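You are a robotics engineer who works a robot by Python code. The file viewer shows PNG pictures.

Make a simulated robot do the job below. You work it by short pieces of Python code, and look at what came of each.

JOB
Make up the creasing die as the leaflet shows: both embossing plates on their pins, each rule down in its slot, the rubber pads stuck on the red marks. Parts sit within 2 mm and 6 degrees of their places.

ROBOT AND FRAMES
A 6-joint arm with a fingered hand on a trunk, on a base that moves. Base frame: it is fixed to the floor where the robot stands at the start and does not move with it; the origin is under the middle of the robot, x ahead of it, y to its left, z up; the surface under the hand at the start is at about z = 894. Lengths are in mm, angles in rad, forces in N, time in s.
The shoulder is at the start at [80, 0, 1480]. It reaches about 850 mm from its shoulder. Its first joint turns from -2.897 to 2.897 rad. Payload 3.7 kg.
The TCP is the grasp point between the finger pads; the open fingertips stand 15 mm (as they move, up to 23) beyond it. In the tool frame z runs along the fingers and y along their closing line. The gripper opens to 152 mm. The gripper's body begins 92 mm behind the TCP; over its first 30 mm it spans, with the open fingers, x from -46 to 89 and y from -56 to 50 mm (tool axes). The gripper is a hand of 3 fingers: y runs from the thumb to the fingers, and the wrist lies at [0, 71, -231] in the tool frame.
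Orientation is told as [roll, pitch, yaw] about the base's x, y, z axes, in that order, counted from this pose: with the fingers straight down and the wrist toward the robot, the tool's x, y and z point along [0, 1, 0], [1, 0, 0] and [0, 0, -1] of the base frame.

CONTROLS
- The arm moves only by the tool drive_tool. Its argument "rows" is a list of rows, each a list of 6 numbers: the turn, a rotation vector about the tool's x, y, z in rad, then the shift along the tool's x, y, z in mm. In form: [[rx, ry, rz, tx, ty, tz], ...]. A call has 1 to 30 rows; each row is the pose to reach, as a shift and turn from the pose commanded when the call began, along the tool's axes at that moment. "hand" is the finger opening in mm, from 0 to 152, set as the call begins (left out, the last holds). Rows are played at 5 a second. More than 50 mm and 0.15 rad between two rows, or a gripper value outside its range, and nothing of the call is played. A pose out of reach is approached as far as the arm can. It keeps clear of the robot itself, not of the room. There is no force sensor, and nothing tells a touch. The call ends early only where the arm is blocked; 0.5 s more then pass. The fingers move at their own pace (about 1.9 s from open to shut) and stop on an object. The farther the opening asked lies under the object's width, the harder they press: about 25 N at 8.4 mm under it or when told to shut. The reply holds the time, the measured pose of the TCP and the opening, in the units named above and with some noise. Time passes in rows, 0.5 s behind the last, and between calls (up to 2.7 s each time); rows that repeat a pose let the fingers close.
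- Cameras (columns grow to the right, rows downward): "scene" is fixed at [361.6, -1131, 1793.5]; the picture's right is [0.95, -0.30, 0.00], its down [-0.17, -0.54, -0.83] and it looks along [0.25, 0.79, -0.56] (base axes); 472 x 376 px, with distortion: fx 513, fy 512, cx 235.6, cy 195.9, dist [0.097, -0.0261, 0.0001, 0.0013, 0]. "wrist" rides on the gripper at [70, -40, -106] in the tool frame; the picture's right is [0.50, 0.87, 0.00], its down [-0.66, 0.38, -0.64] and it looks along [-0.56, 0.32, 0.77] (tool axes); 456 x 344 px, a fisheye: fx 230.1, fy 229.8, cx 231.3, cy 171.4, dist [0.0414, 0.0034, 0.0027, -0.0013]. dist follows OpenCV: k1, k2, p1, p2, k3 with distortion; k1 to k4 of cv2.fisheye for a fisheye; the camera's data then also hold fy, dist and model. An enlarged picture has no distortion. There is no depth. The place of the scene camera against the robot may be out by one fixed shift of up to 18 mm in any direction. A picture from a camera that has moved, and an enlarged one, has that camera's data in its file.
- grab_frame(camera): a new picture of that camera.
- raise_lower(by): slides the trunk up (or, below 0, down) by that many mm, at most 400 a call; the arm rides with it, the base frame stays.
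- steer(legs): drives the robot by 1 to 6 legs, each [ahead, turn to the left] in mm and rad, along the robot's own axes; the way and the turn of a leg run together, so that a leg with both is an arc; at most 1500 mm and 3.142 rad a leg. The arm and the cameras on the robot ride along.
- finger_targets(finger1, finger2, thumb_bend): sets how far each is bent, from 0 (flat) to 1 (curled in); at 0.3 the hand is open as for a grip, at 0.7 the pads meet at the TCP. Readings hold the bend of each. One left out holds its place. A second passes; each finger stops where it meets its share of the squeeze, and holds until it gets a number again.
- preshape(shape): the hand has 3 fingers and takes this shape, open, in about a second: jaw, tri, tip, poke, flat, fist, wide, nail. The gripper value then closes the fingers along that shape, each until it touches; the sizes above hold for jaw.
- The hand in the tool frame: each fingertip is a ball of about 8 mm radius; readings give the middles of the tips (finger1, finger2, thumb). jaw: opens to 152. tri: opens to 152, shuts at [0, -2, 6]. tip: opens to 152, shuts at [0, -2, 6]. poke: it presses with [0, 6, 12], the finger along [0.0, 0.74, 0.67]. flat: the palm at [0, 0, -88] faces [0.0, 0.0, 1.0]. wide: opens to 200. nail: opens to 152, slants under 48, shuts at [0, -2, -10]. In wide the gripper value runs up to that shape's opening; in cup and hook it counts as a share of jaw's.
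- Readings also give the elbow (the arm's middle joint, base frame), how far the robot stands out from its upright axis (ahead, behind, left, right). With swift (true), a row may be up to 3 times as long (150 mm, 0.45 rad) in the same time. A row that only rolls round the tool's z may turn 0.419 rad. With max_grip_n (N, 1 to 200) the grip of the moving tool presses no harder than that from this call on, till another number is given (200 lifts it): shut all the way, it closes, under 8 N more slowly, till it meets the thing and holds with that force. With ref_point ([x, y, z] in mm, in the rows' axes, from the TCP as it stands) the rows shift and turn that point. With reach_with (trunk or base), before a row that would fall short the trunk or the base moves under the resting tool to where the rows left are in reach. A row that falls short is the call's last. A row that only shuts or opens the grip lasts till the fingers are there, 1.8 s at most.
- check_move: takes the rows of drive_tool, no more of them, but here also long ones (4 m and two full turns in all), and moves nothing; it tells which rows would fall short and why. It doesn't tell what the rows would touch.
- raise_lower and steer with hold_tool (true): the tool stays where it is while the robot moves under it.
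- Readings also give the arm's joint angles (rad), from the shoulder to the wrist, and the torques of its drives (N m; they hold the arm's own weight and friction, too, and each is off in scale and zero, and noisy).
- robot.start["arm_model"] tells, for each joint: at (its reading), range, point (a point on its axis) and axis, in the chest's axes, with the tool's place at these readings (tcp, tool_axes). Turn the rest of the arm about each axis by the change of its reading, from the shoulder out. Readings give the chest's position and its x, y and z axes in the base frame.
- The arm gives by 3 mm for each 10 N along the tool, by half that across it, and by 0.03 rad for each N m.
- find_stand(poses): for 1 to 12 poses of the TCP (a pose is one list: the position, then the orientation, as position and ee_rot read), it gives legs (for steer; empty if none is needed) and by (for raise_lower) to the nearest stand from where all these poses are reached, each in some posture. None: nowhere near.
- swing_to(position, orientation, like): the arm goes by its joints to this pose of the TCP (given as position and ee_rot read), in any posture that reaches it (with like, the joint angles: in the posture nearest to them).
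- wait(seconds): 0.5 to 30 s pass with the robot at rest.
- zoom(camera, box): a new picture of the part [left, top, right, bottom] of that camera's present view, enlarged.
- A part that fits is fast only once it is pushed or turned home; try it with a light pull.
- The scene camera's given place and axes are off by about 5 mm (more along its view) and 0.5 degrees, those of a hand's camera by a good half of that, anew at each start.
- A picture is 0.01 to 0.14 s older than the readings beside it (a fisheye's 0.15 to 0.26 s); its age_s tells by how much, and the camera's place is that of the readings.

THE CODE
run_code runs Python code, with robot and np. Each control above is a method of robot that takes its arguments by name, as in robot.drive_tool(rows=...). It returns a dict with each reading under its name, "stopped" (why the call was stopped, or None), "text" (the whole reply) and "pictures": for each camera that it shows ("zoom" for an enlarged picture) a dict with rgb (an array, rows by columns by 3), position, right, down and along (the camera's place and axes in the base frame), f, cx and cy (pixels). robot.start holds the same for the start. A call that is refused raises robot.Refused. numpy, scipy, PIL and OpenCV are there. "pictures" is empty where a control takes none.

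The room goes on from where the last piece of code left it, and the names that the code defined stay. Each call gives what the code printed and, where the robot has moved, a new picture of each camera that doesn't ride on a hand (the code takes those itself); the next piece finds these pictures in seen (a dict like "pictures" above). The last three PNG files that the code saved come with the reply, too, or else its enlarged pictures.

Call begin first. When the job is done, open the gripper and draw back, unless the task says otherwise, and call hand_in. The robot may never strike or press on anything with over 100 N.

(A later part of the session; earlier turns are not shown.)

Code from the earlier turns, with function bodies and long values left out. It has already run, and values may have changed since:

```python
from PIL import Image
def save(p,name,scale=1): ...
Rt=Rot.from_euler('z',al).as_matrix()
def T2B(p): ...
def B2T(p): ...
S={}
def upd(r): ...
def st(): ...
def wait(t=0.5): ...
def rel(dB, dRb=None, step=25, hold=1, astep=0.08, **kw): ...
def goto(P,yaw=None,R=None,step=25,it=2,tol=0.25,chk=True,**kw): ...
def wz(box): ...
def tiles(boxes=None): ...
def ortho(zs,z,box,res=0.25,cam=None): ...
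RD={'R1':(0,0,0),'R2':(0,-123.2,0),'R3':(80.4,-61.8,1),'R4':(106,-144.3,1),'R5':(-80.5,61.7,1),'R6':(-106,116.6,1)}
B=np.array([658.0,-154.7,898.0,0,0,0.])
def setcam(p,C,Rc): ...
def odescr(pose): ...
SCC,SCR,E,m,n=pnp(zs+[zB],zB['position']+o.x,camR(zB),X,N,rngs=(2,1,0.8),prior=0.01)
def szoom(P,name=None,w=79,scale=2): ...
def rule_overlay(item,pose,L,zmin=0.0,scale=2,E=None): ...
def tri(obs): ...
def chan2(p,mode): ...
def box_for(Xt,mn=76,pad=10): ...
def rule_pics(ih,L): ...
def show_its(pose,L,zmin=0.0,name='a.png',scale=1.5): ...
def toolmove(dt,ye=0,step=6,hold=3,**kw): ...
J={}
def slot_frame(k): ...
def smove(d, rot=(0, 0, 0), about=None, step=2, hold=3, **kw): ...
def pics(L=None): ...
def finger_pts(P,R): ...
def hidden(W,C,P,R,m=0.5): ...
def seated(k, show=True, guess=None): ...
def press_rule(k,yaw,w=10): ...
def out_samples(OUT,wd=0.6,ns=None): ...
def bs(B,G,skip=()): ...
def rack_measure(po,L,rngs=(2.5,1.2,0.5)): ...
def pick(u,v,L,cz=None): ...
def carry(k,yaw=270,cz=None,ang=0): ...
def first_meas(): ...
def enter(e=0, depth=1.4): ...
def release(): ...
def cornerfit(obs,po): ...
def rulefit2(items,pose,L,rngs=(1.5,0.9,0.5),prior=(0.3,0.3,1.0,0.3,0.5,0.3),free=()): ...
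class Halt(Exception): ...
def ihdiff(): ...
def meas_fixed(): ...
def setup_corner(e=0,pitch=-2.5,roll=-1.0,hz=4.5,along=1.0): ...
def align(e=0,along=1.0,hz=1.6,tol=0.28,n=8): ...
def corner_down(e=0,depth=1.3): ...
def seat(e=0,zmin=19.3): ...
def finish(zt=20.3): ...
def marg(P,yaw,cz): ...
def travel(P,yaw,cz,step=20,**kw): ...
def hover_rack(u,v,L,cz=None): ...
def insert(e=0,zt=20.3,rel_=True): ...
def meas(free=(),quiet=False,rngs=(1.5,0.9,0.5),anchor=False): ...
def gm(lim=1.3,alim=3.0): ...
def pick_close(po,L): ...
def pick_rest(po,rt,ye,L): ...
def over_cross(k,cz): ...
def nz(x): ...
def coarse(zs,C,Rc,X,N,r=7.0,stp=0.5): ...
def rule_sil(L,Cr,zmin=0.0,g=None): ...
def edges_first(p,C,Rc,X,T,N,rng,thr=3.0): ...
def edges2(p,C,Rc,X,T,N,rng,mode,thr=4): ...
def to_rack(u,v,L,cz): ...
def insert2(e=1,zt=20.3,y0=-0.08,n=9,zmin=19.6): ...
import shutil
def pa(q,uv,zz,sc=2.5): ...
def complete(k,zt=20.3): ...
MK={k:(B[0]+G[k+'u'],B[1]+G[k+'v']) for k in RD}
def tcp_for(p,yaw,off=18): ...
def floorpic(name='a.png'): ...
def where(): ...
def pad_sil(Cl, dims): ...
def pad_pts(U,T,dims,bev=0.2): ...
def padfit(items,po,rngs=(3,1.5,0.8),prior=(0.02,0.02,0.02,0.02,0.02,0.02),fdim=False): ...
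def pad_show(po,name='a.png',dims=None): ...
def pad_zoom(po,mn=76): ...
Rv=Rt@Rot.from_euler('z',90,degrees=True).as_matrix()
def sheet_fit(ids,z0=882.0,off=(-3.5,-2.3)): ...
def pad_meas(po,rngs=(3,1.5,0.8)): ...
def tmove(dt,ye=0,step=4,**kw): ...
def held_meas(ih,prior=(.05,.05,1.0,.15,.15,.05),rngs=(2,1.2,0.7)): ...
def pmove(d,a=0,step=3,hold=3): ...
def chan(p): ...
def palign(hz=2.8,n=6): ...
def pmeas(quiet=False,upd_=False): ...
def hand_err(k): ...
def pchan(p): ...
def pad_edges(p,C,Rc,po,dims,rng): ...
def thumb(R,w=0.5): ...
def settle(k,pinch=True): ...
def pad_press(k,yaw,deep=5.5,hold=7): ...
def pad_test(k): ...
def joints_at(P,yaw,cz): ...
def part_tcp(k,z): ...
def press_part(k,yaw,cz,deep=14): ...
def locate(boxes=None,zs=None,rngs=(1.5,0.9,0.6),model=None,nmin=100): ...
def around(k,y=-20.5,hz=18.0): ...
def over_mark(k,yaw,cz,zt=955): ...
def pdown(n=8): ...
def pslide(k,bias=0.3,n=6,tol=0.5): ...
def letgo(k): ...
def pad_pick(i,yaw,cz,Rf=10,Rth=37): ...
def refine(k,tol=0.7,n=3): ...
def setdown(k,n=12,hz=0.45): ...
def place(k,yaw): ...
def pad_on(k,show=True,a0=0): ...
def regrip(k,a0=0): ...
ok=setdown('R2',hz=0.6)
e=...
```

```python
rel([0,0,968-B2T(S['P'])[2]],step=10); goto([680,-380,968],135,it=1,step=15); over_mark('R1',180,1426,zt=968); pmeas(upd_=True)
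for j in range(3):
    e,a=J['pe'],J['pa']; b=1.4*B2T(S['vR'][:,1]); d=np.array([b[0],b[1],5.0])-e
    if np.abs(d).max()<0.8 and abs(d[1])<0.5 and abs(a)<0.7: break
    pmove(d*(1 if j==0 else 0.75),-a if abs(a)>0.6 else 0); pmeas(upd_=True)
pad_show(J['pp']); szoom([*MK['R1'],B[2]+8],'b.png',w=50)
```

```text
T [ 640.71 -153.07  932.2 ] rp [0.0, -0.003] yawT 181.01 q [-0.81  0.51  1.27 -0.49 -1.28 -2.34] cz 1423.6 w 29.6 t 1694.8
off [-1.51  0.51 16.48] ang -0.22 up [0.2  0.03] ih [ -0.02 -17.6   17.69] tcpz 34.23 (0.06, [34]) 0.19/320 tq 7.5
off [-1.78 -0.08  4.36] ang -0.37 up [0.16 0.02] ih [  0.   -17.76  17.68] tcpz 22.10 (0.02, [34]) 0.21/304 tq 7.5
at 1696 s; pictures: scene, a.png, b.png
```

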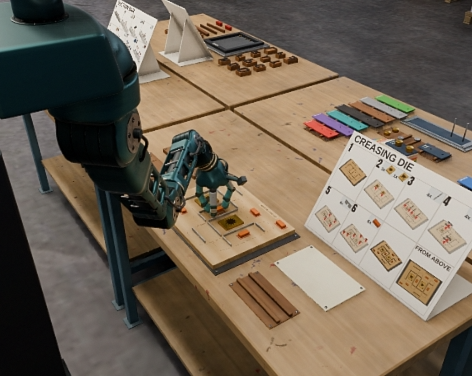

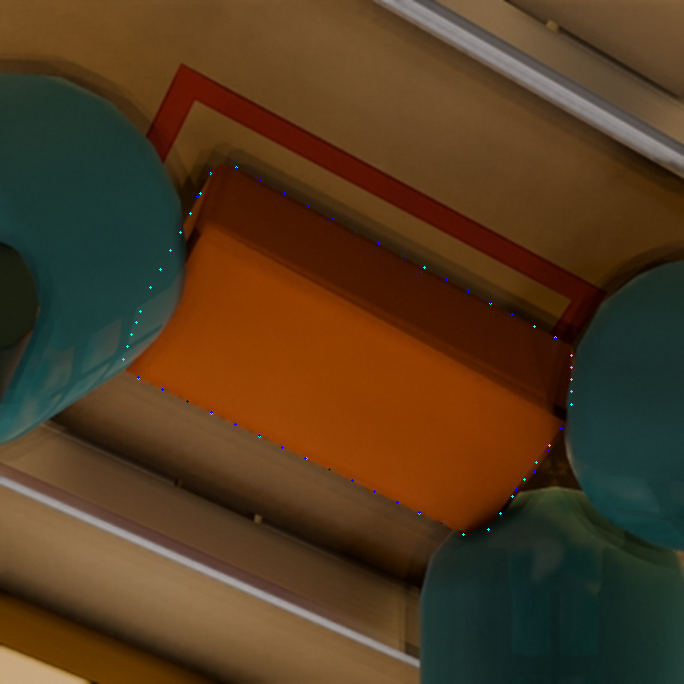

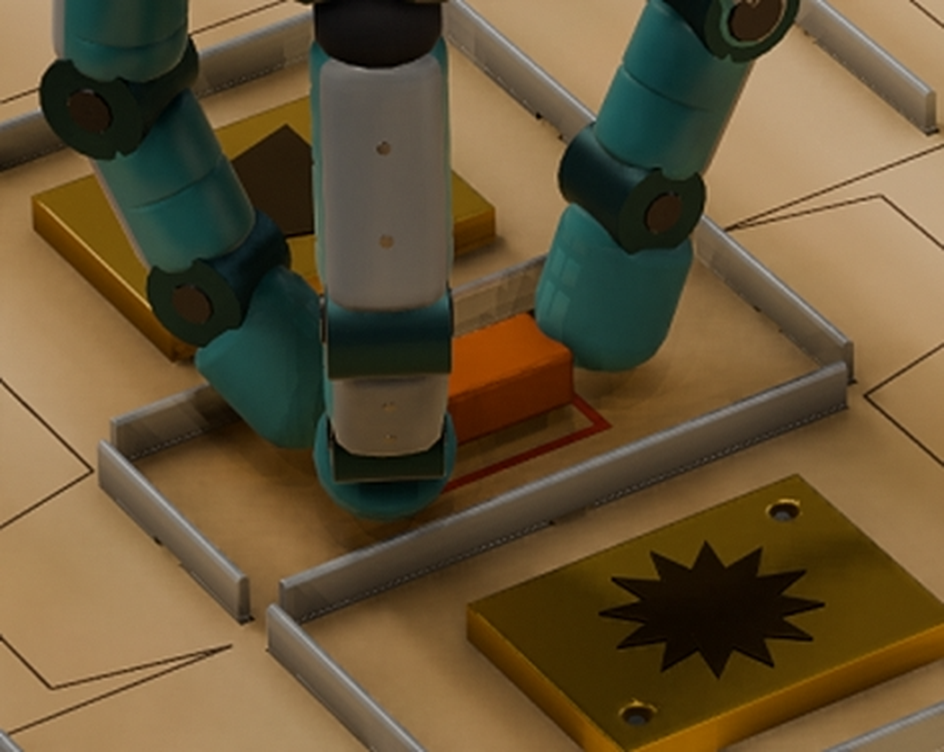

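```python
ok=setdown('R1',hz=0.7); print(ok,S['r']['fingertips']); pad_show(J['pp']); shutil.copy('a.png','b.png')
if ok: print(thumb(43)); p1,e,a=pad_on('R1'); print(S['vR'].T@(p1[0]-S['vP']))
```

```text
off [-1.92 -0.07  4.36] ang -0.38 up [0.15 0.02] ih [ -0.01 -17.62  17.68] tcpz 22.10 (0.03, [34]) 0.21/308 tq 7.5
off [-0.54  0.31  0.72] ang -0.41 up [0.15 0.04] ih [  0.02 -17.73  17.68] tcpz 18.46 (0.02, [34]) 0.21/298 tq 7.1
off [-1.14 -0.4   0.52] ang -0.43 up [0.13 0.02] ih [ -0.03 -17.73  17.68] tcpz 18.25 (0.03, [35]) 0.21/288 tq 7.9
True [[9.0, 5.1, 6.2], [-9.0, 5.8, 5.4], [0.1, -38.1, 5.7]]
[[9.0, 5.1, 6.2], [-9.0, 5.8, 5.4], [0.0, -44.8, 5.6]]
R1 lies at [ 0.2  -0.03] ang -0.25 (0.13, [45]) ends 17 tcpz 18.27 0.21/288
[ -0.33 -19.05  18.2 ]
at 1700 s; pictures: scene, b.png, a.png
```

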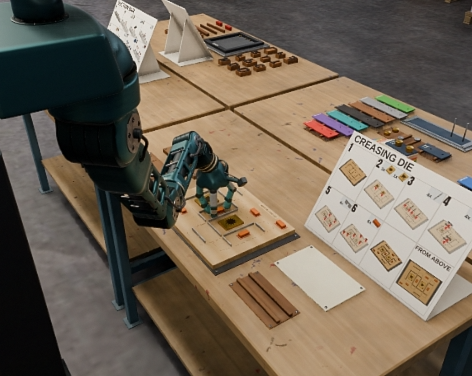

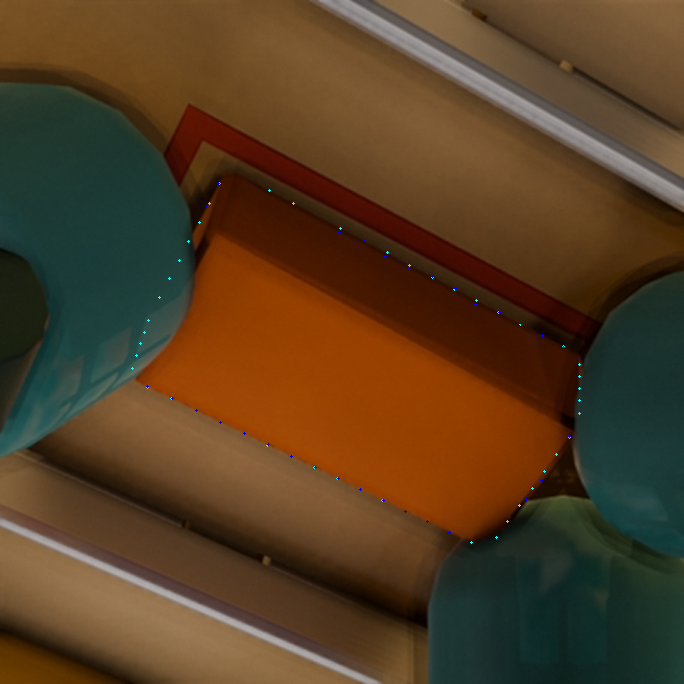

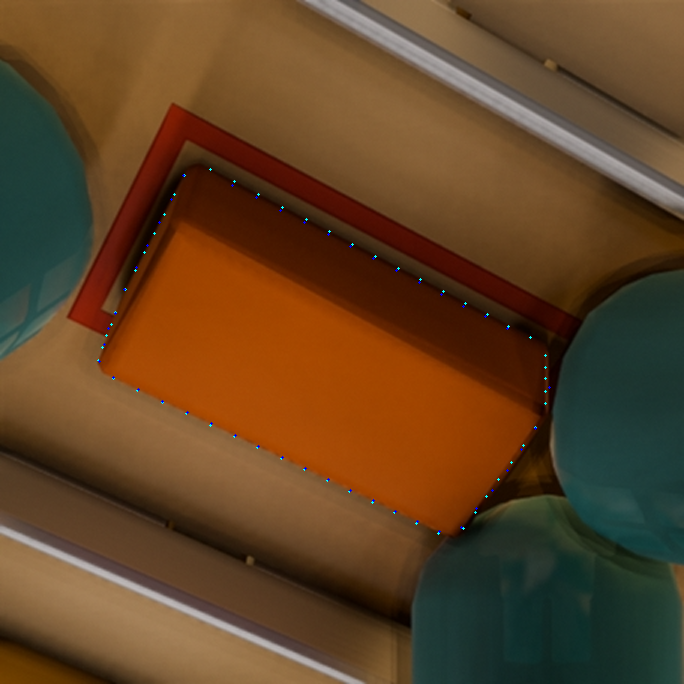

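```python
p1,e,a=letgo('R1')
if np.hypot(*e[:2])<0.95: p1,e,a=pad_press('R1',180,deep=17,hold=16)
rel([0,0,990-B2T(S['P'])[2]],step=8,hold=3); st()
```

```text
R1 lies at [ 0.08 -0.03] ang -0.40 (0.16, [48]) ends 20 tcpz 38.84 0.22/328
press: from [ 0.59 -0.8  29.18] to [-0.48 -1.13 26.5 ] [-0.35  0.37] tq [0.63, 16.9, 1.25, 7.7, -0.48, 0.33, -0.1] [0.17, 3.38, 1.39, -2.3, 1.23, 0.8, 0.53] None [[4.8, 2.7, 6.8], [-5.2, 2.5, 5.5], [-0.1, -6.4, 5.0]]
R1 lies at [ 0.17 -0.11] ang 0.21 (0.07, [39]) ends 16 tcpz 36.82 0.23/357
T [ 651.43 -153.85  988.6 ] rp [0.003, -0.003] yawT 180.44 q [-0.79  0.57  1.39 -0.47 -1.43 -2.43] cz 1422.8 w 49.5 t 1719.7
at 1720 s; pictures: scene, b.png, a.png
```

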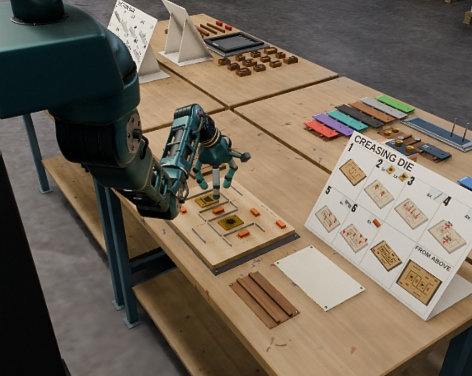

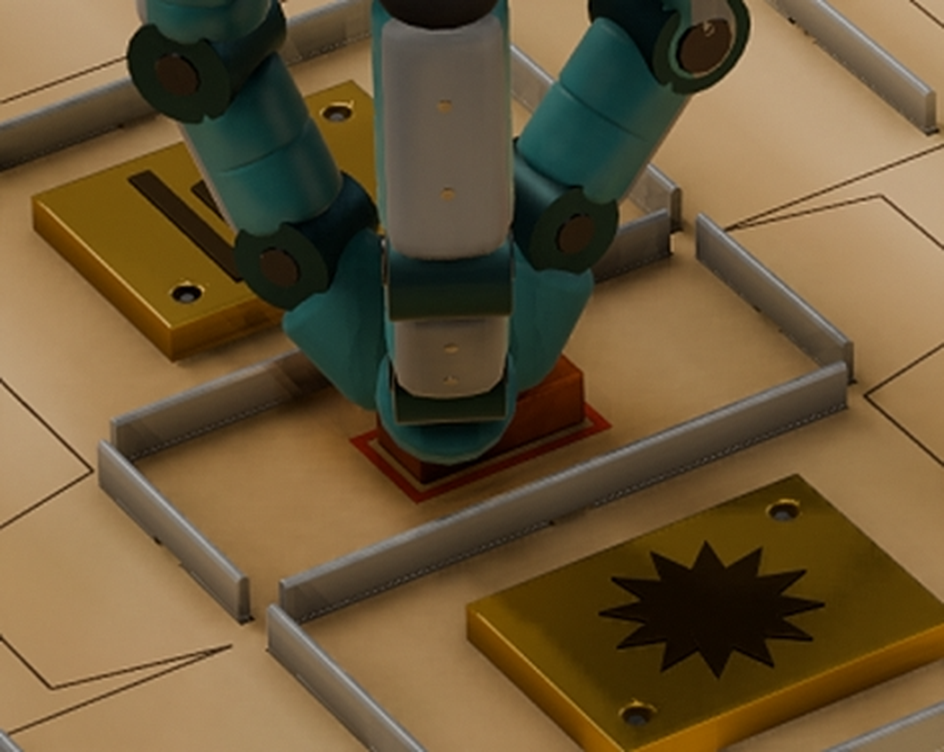

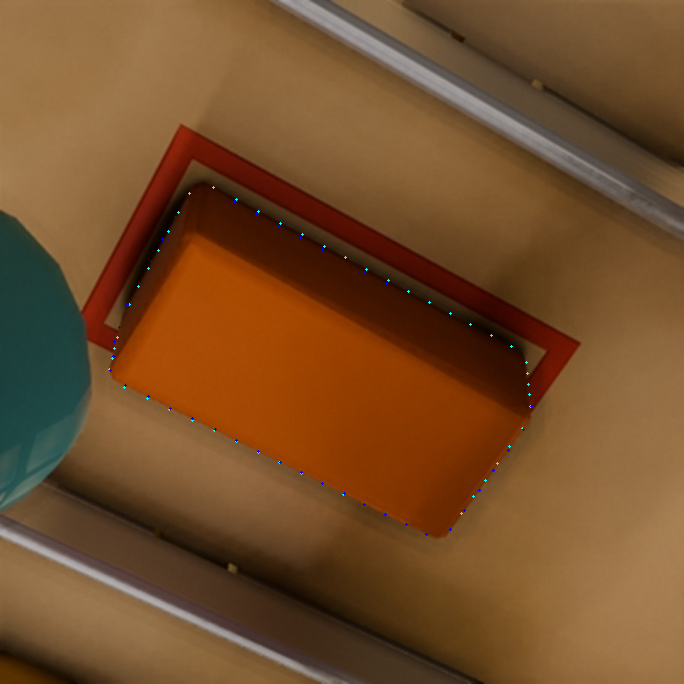

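```python
goto([640,-130,1075],180,it=1,step=12,hand=150,max_grip_n=200); wait(1.5); st()
bx=[[x,y,x+115,y+115] for y in (0,100,200) for x in (50,140,230,320)]
zs=tiles(bx); d=locate(zs=zs+[wz([60,10,400,300])],nmin=80); print(d,S['fit'])
box=(B[0]-140,B[0]+140,B[1]-190,B[1]+190)
im=ortho(zs,B[2]+4,box,0.33,lambda p:setcam(p,S['C'],S['Rc'])); Image.fromarray(im).save('a.png')
z=robot.zoom(camera='scene',box=[385,248,455,320])['pictures']['zoom']; save(z,'c.png',2.5)
```

```text
T [ 640.85 -130.07 1074.5 ] rp [-0.001, -0.003] yawT 179.92 q [-0.84  0.69  1.5  -0.5  -1.67 -2.49] cz 1422.8 w 148.7 t 1723.3
[ 638.15 -130.83 1074.66   -0.06   -0.18  179.89] (0.219, 603)
at 1723 s; pictures: scene, a.png, c.png
```

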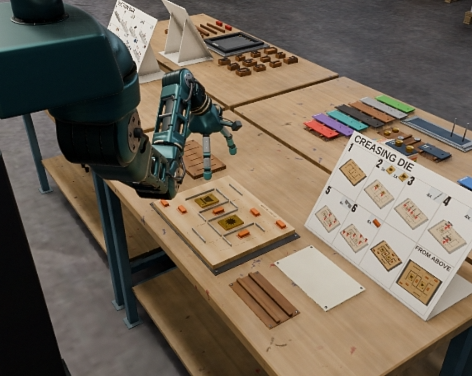

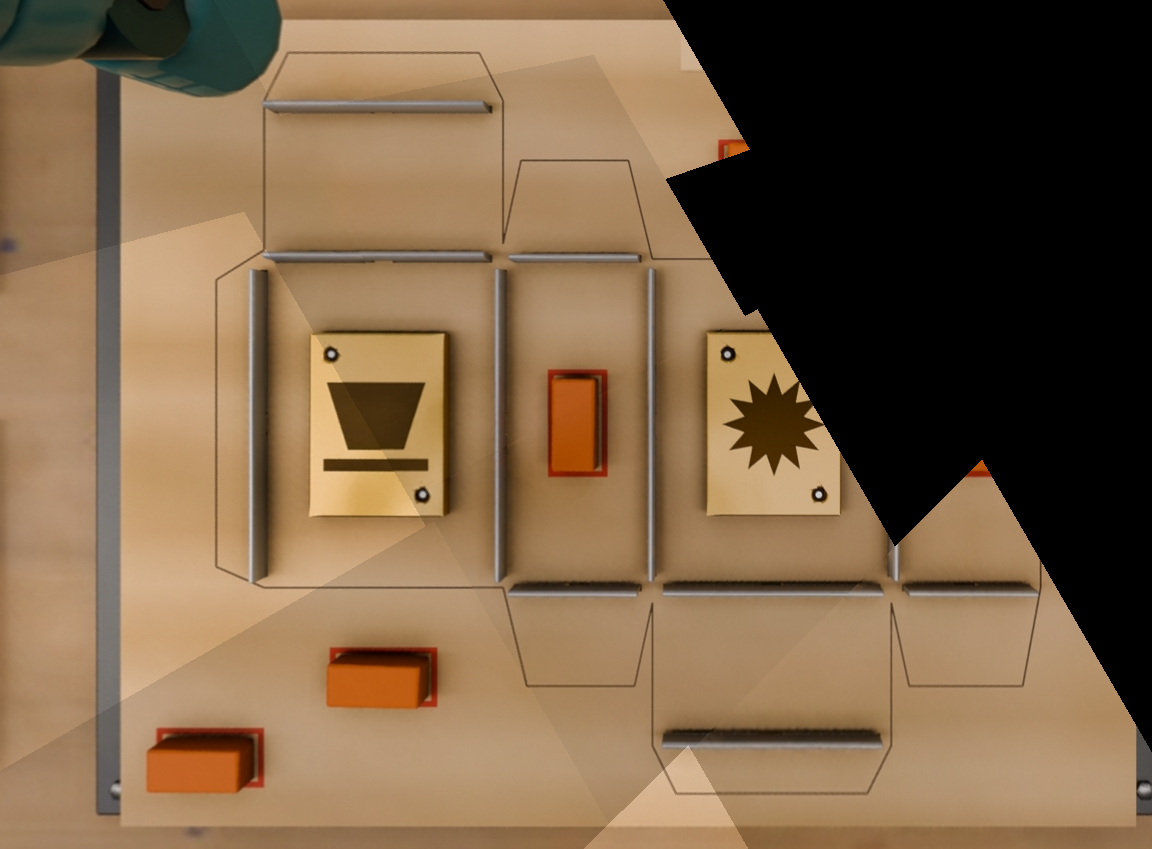

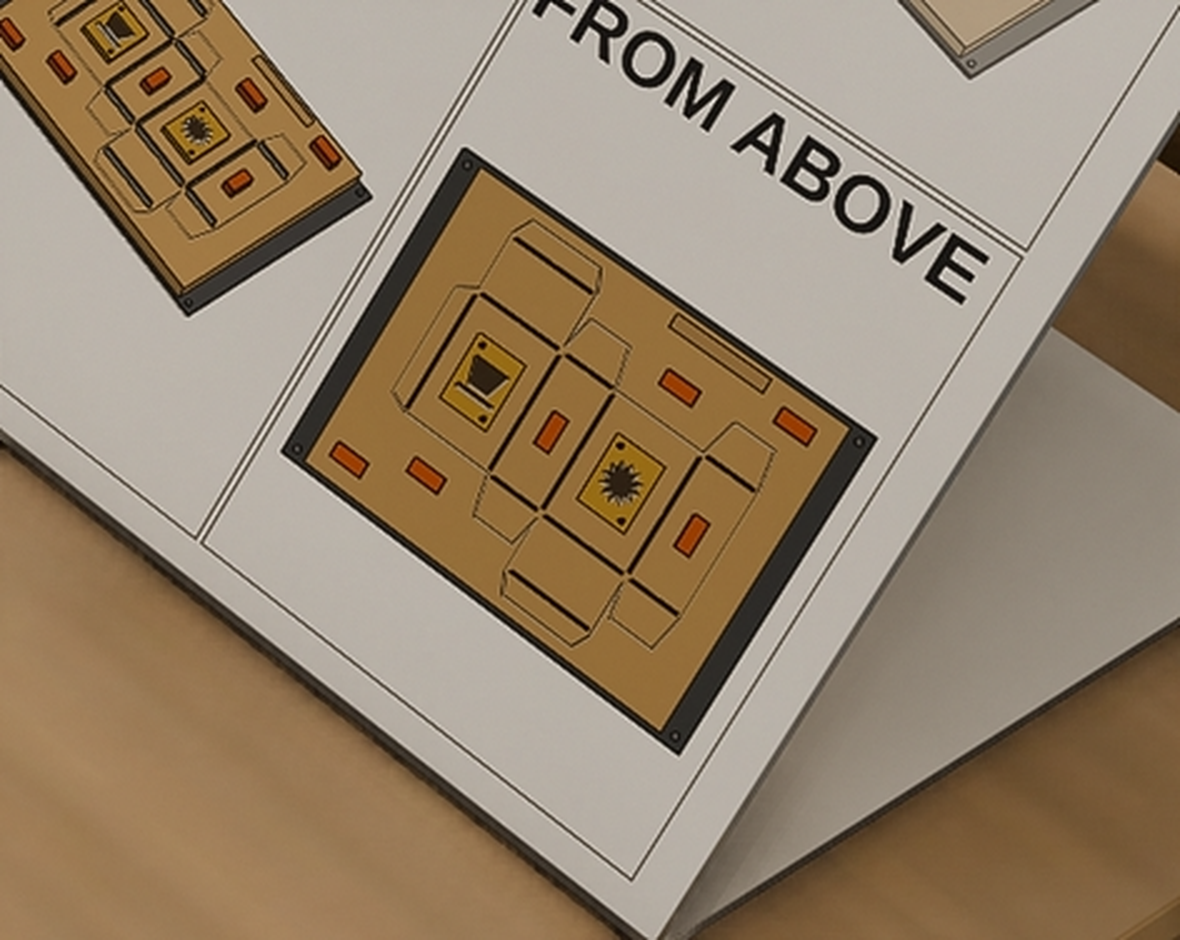

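```python
upd(robot.raise_lower(by=50)); upd(robot.steer(legs=[[-150,0]])); where(); wait(15); st()
for k in ('R1','R2','R3','R4','R5','R6'):
    z3=szoom([*MK[k],B[2]+5],w=60); Rk=Rv if RD[k][2] else Rt
    p1,ft,dm=padfit([(z3,SCC,SCR,1)],(T2B([*MK[k],B[2]]),Rk),rngs=(3,2,1.2),prior=(.02,.02,30,30,30,.02)); o=odescr(p1)
    print(k,np.round(o[:2]-MK[k],2),'ang %.1f'%((o[5]-90*RD[k][2]+90)%180-90),ft)
szoom([B[0]-10,B[1]+62,B[2]],'a.png',w=100,scale=2.7); szoom([B[0]+5,B[1]-85,B[2]],'b.png',w=112,scale=2.7)
```

```text
base [  18.16 -482.32 1473.2 ] -0.39563319414661485 None
T [ 491.99 -128.42 1125.3 ] rp [-0.004, 0.004] yawT 180.04 q [-0.84  0.69  1.51 -0.5  -1.66 -2.49] cz 1472.3 w 148.7 t 1741.4
R1 [-0.29 -0.64] ang 0.3 (0.07, [30])
R2 [-0.09 -0.25] ang 3.7 (0.27, [45])
R3 [-1.17 -0.92] ang -1.1 (0.08, [32])
R4 [-1.21 -0.85] ang -2.4 (0.1, [31])
R5 [ 0.45 -0.86] ang -1.9 (0.17, [41])
R6 [-0.24 -0.85] ang -0.8 (0.14, [32])
at 1741 s; pictures: scene, a.png, b.png
```

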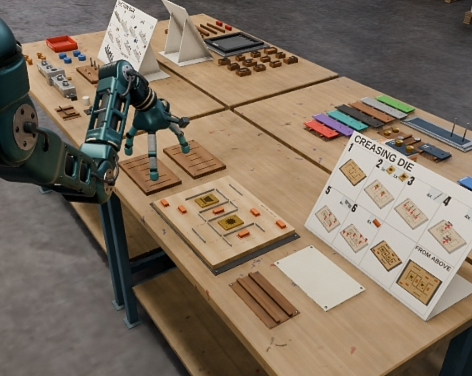

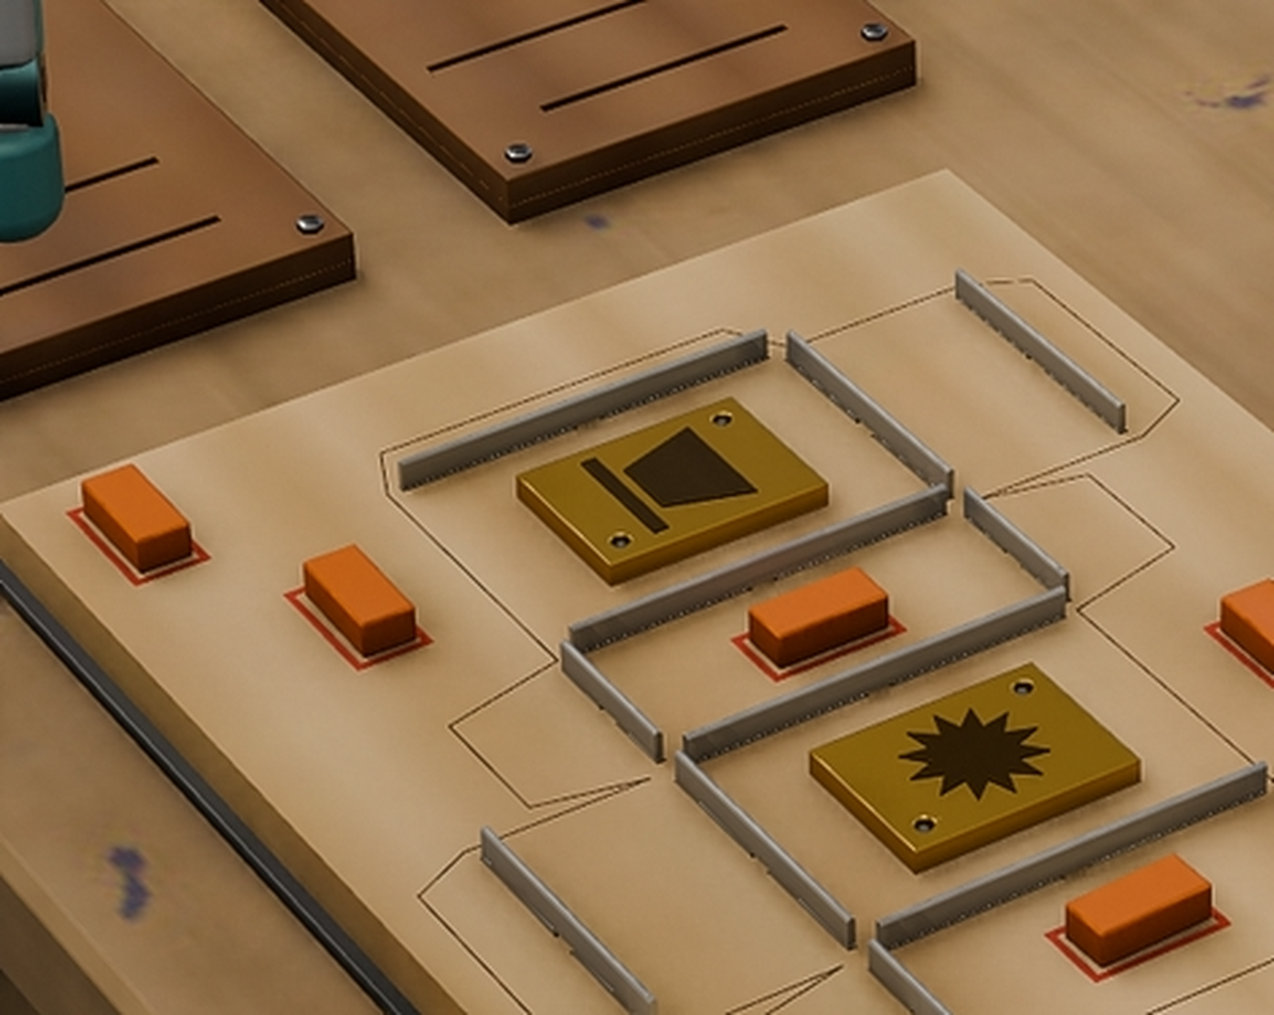

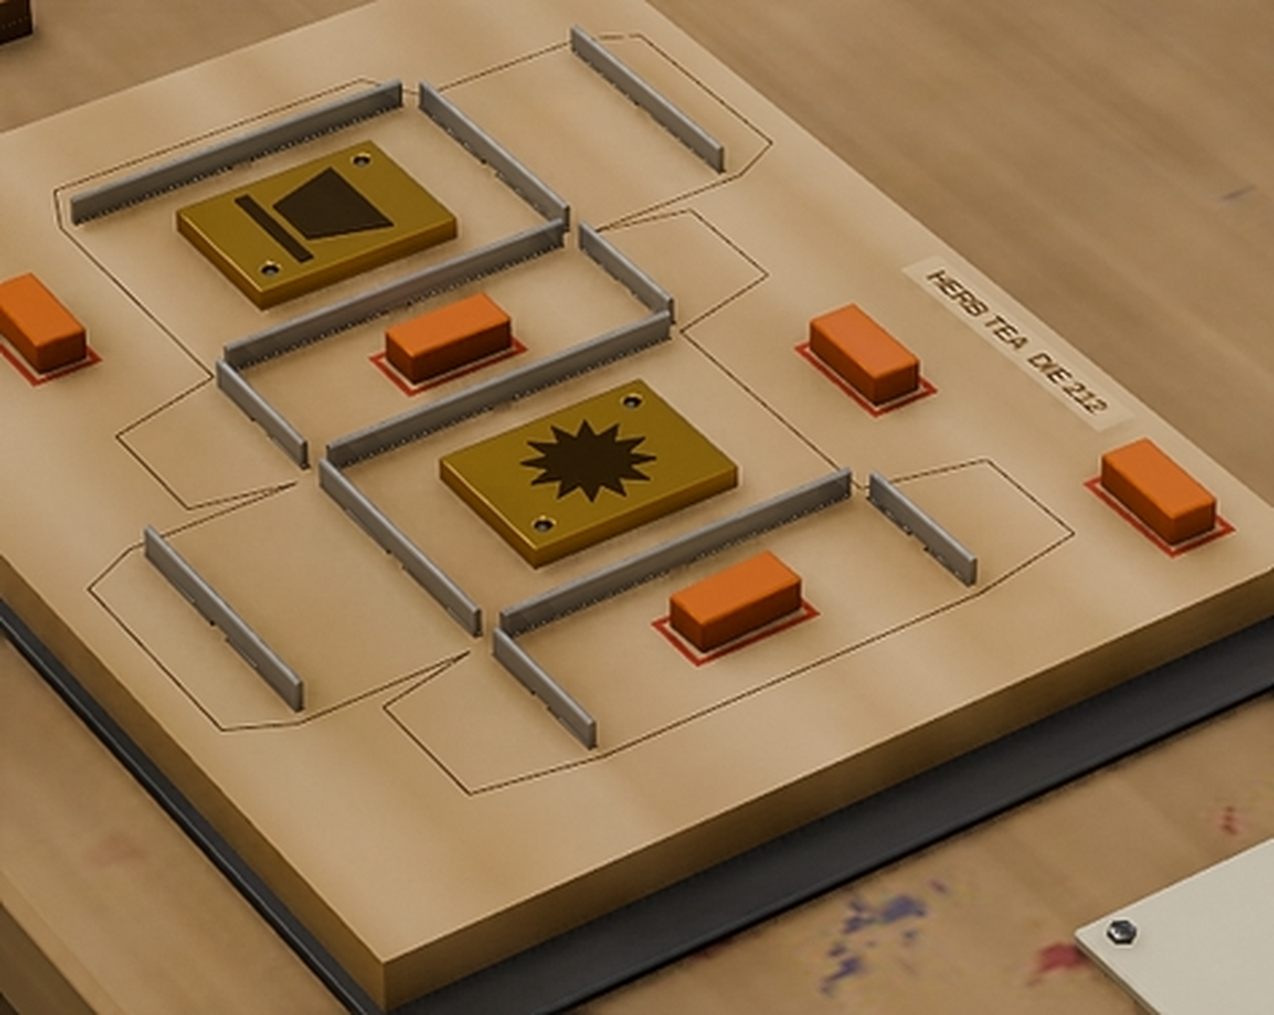

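Request:
hand_in()

```text
Handed in.
```

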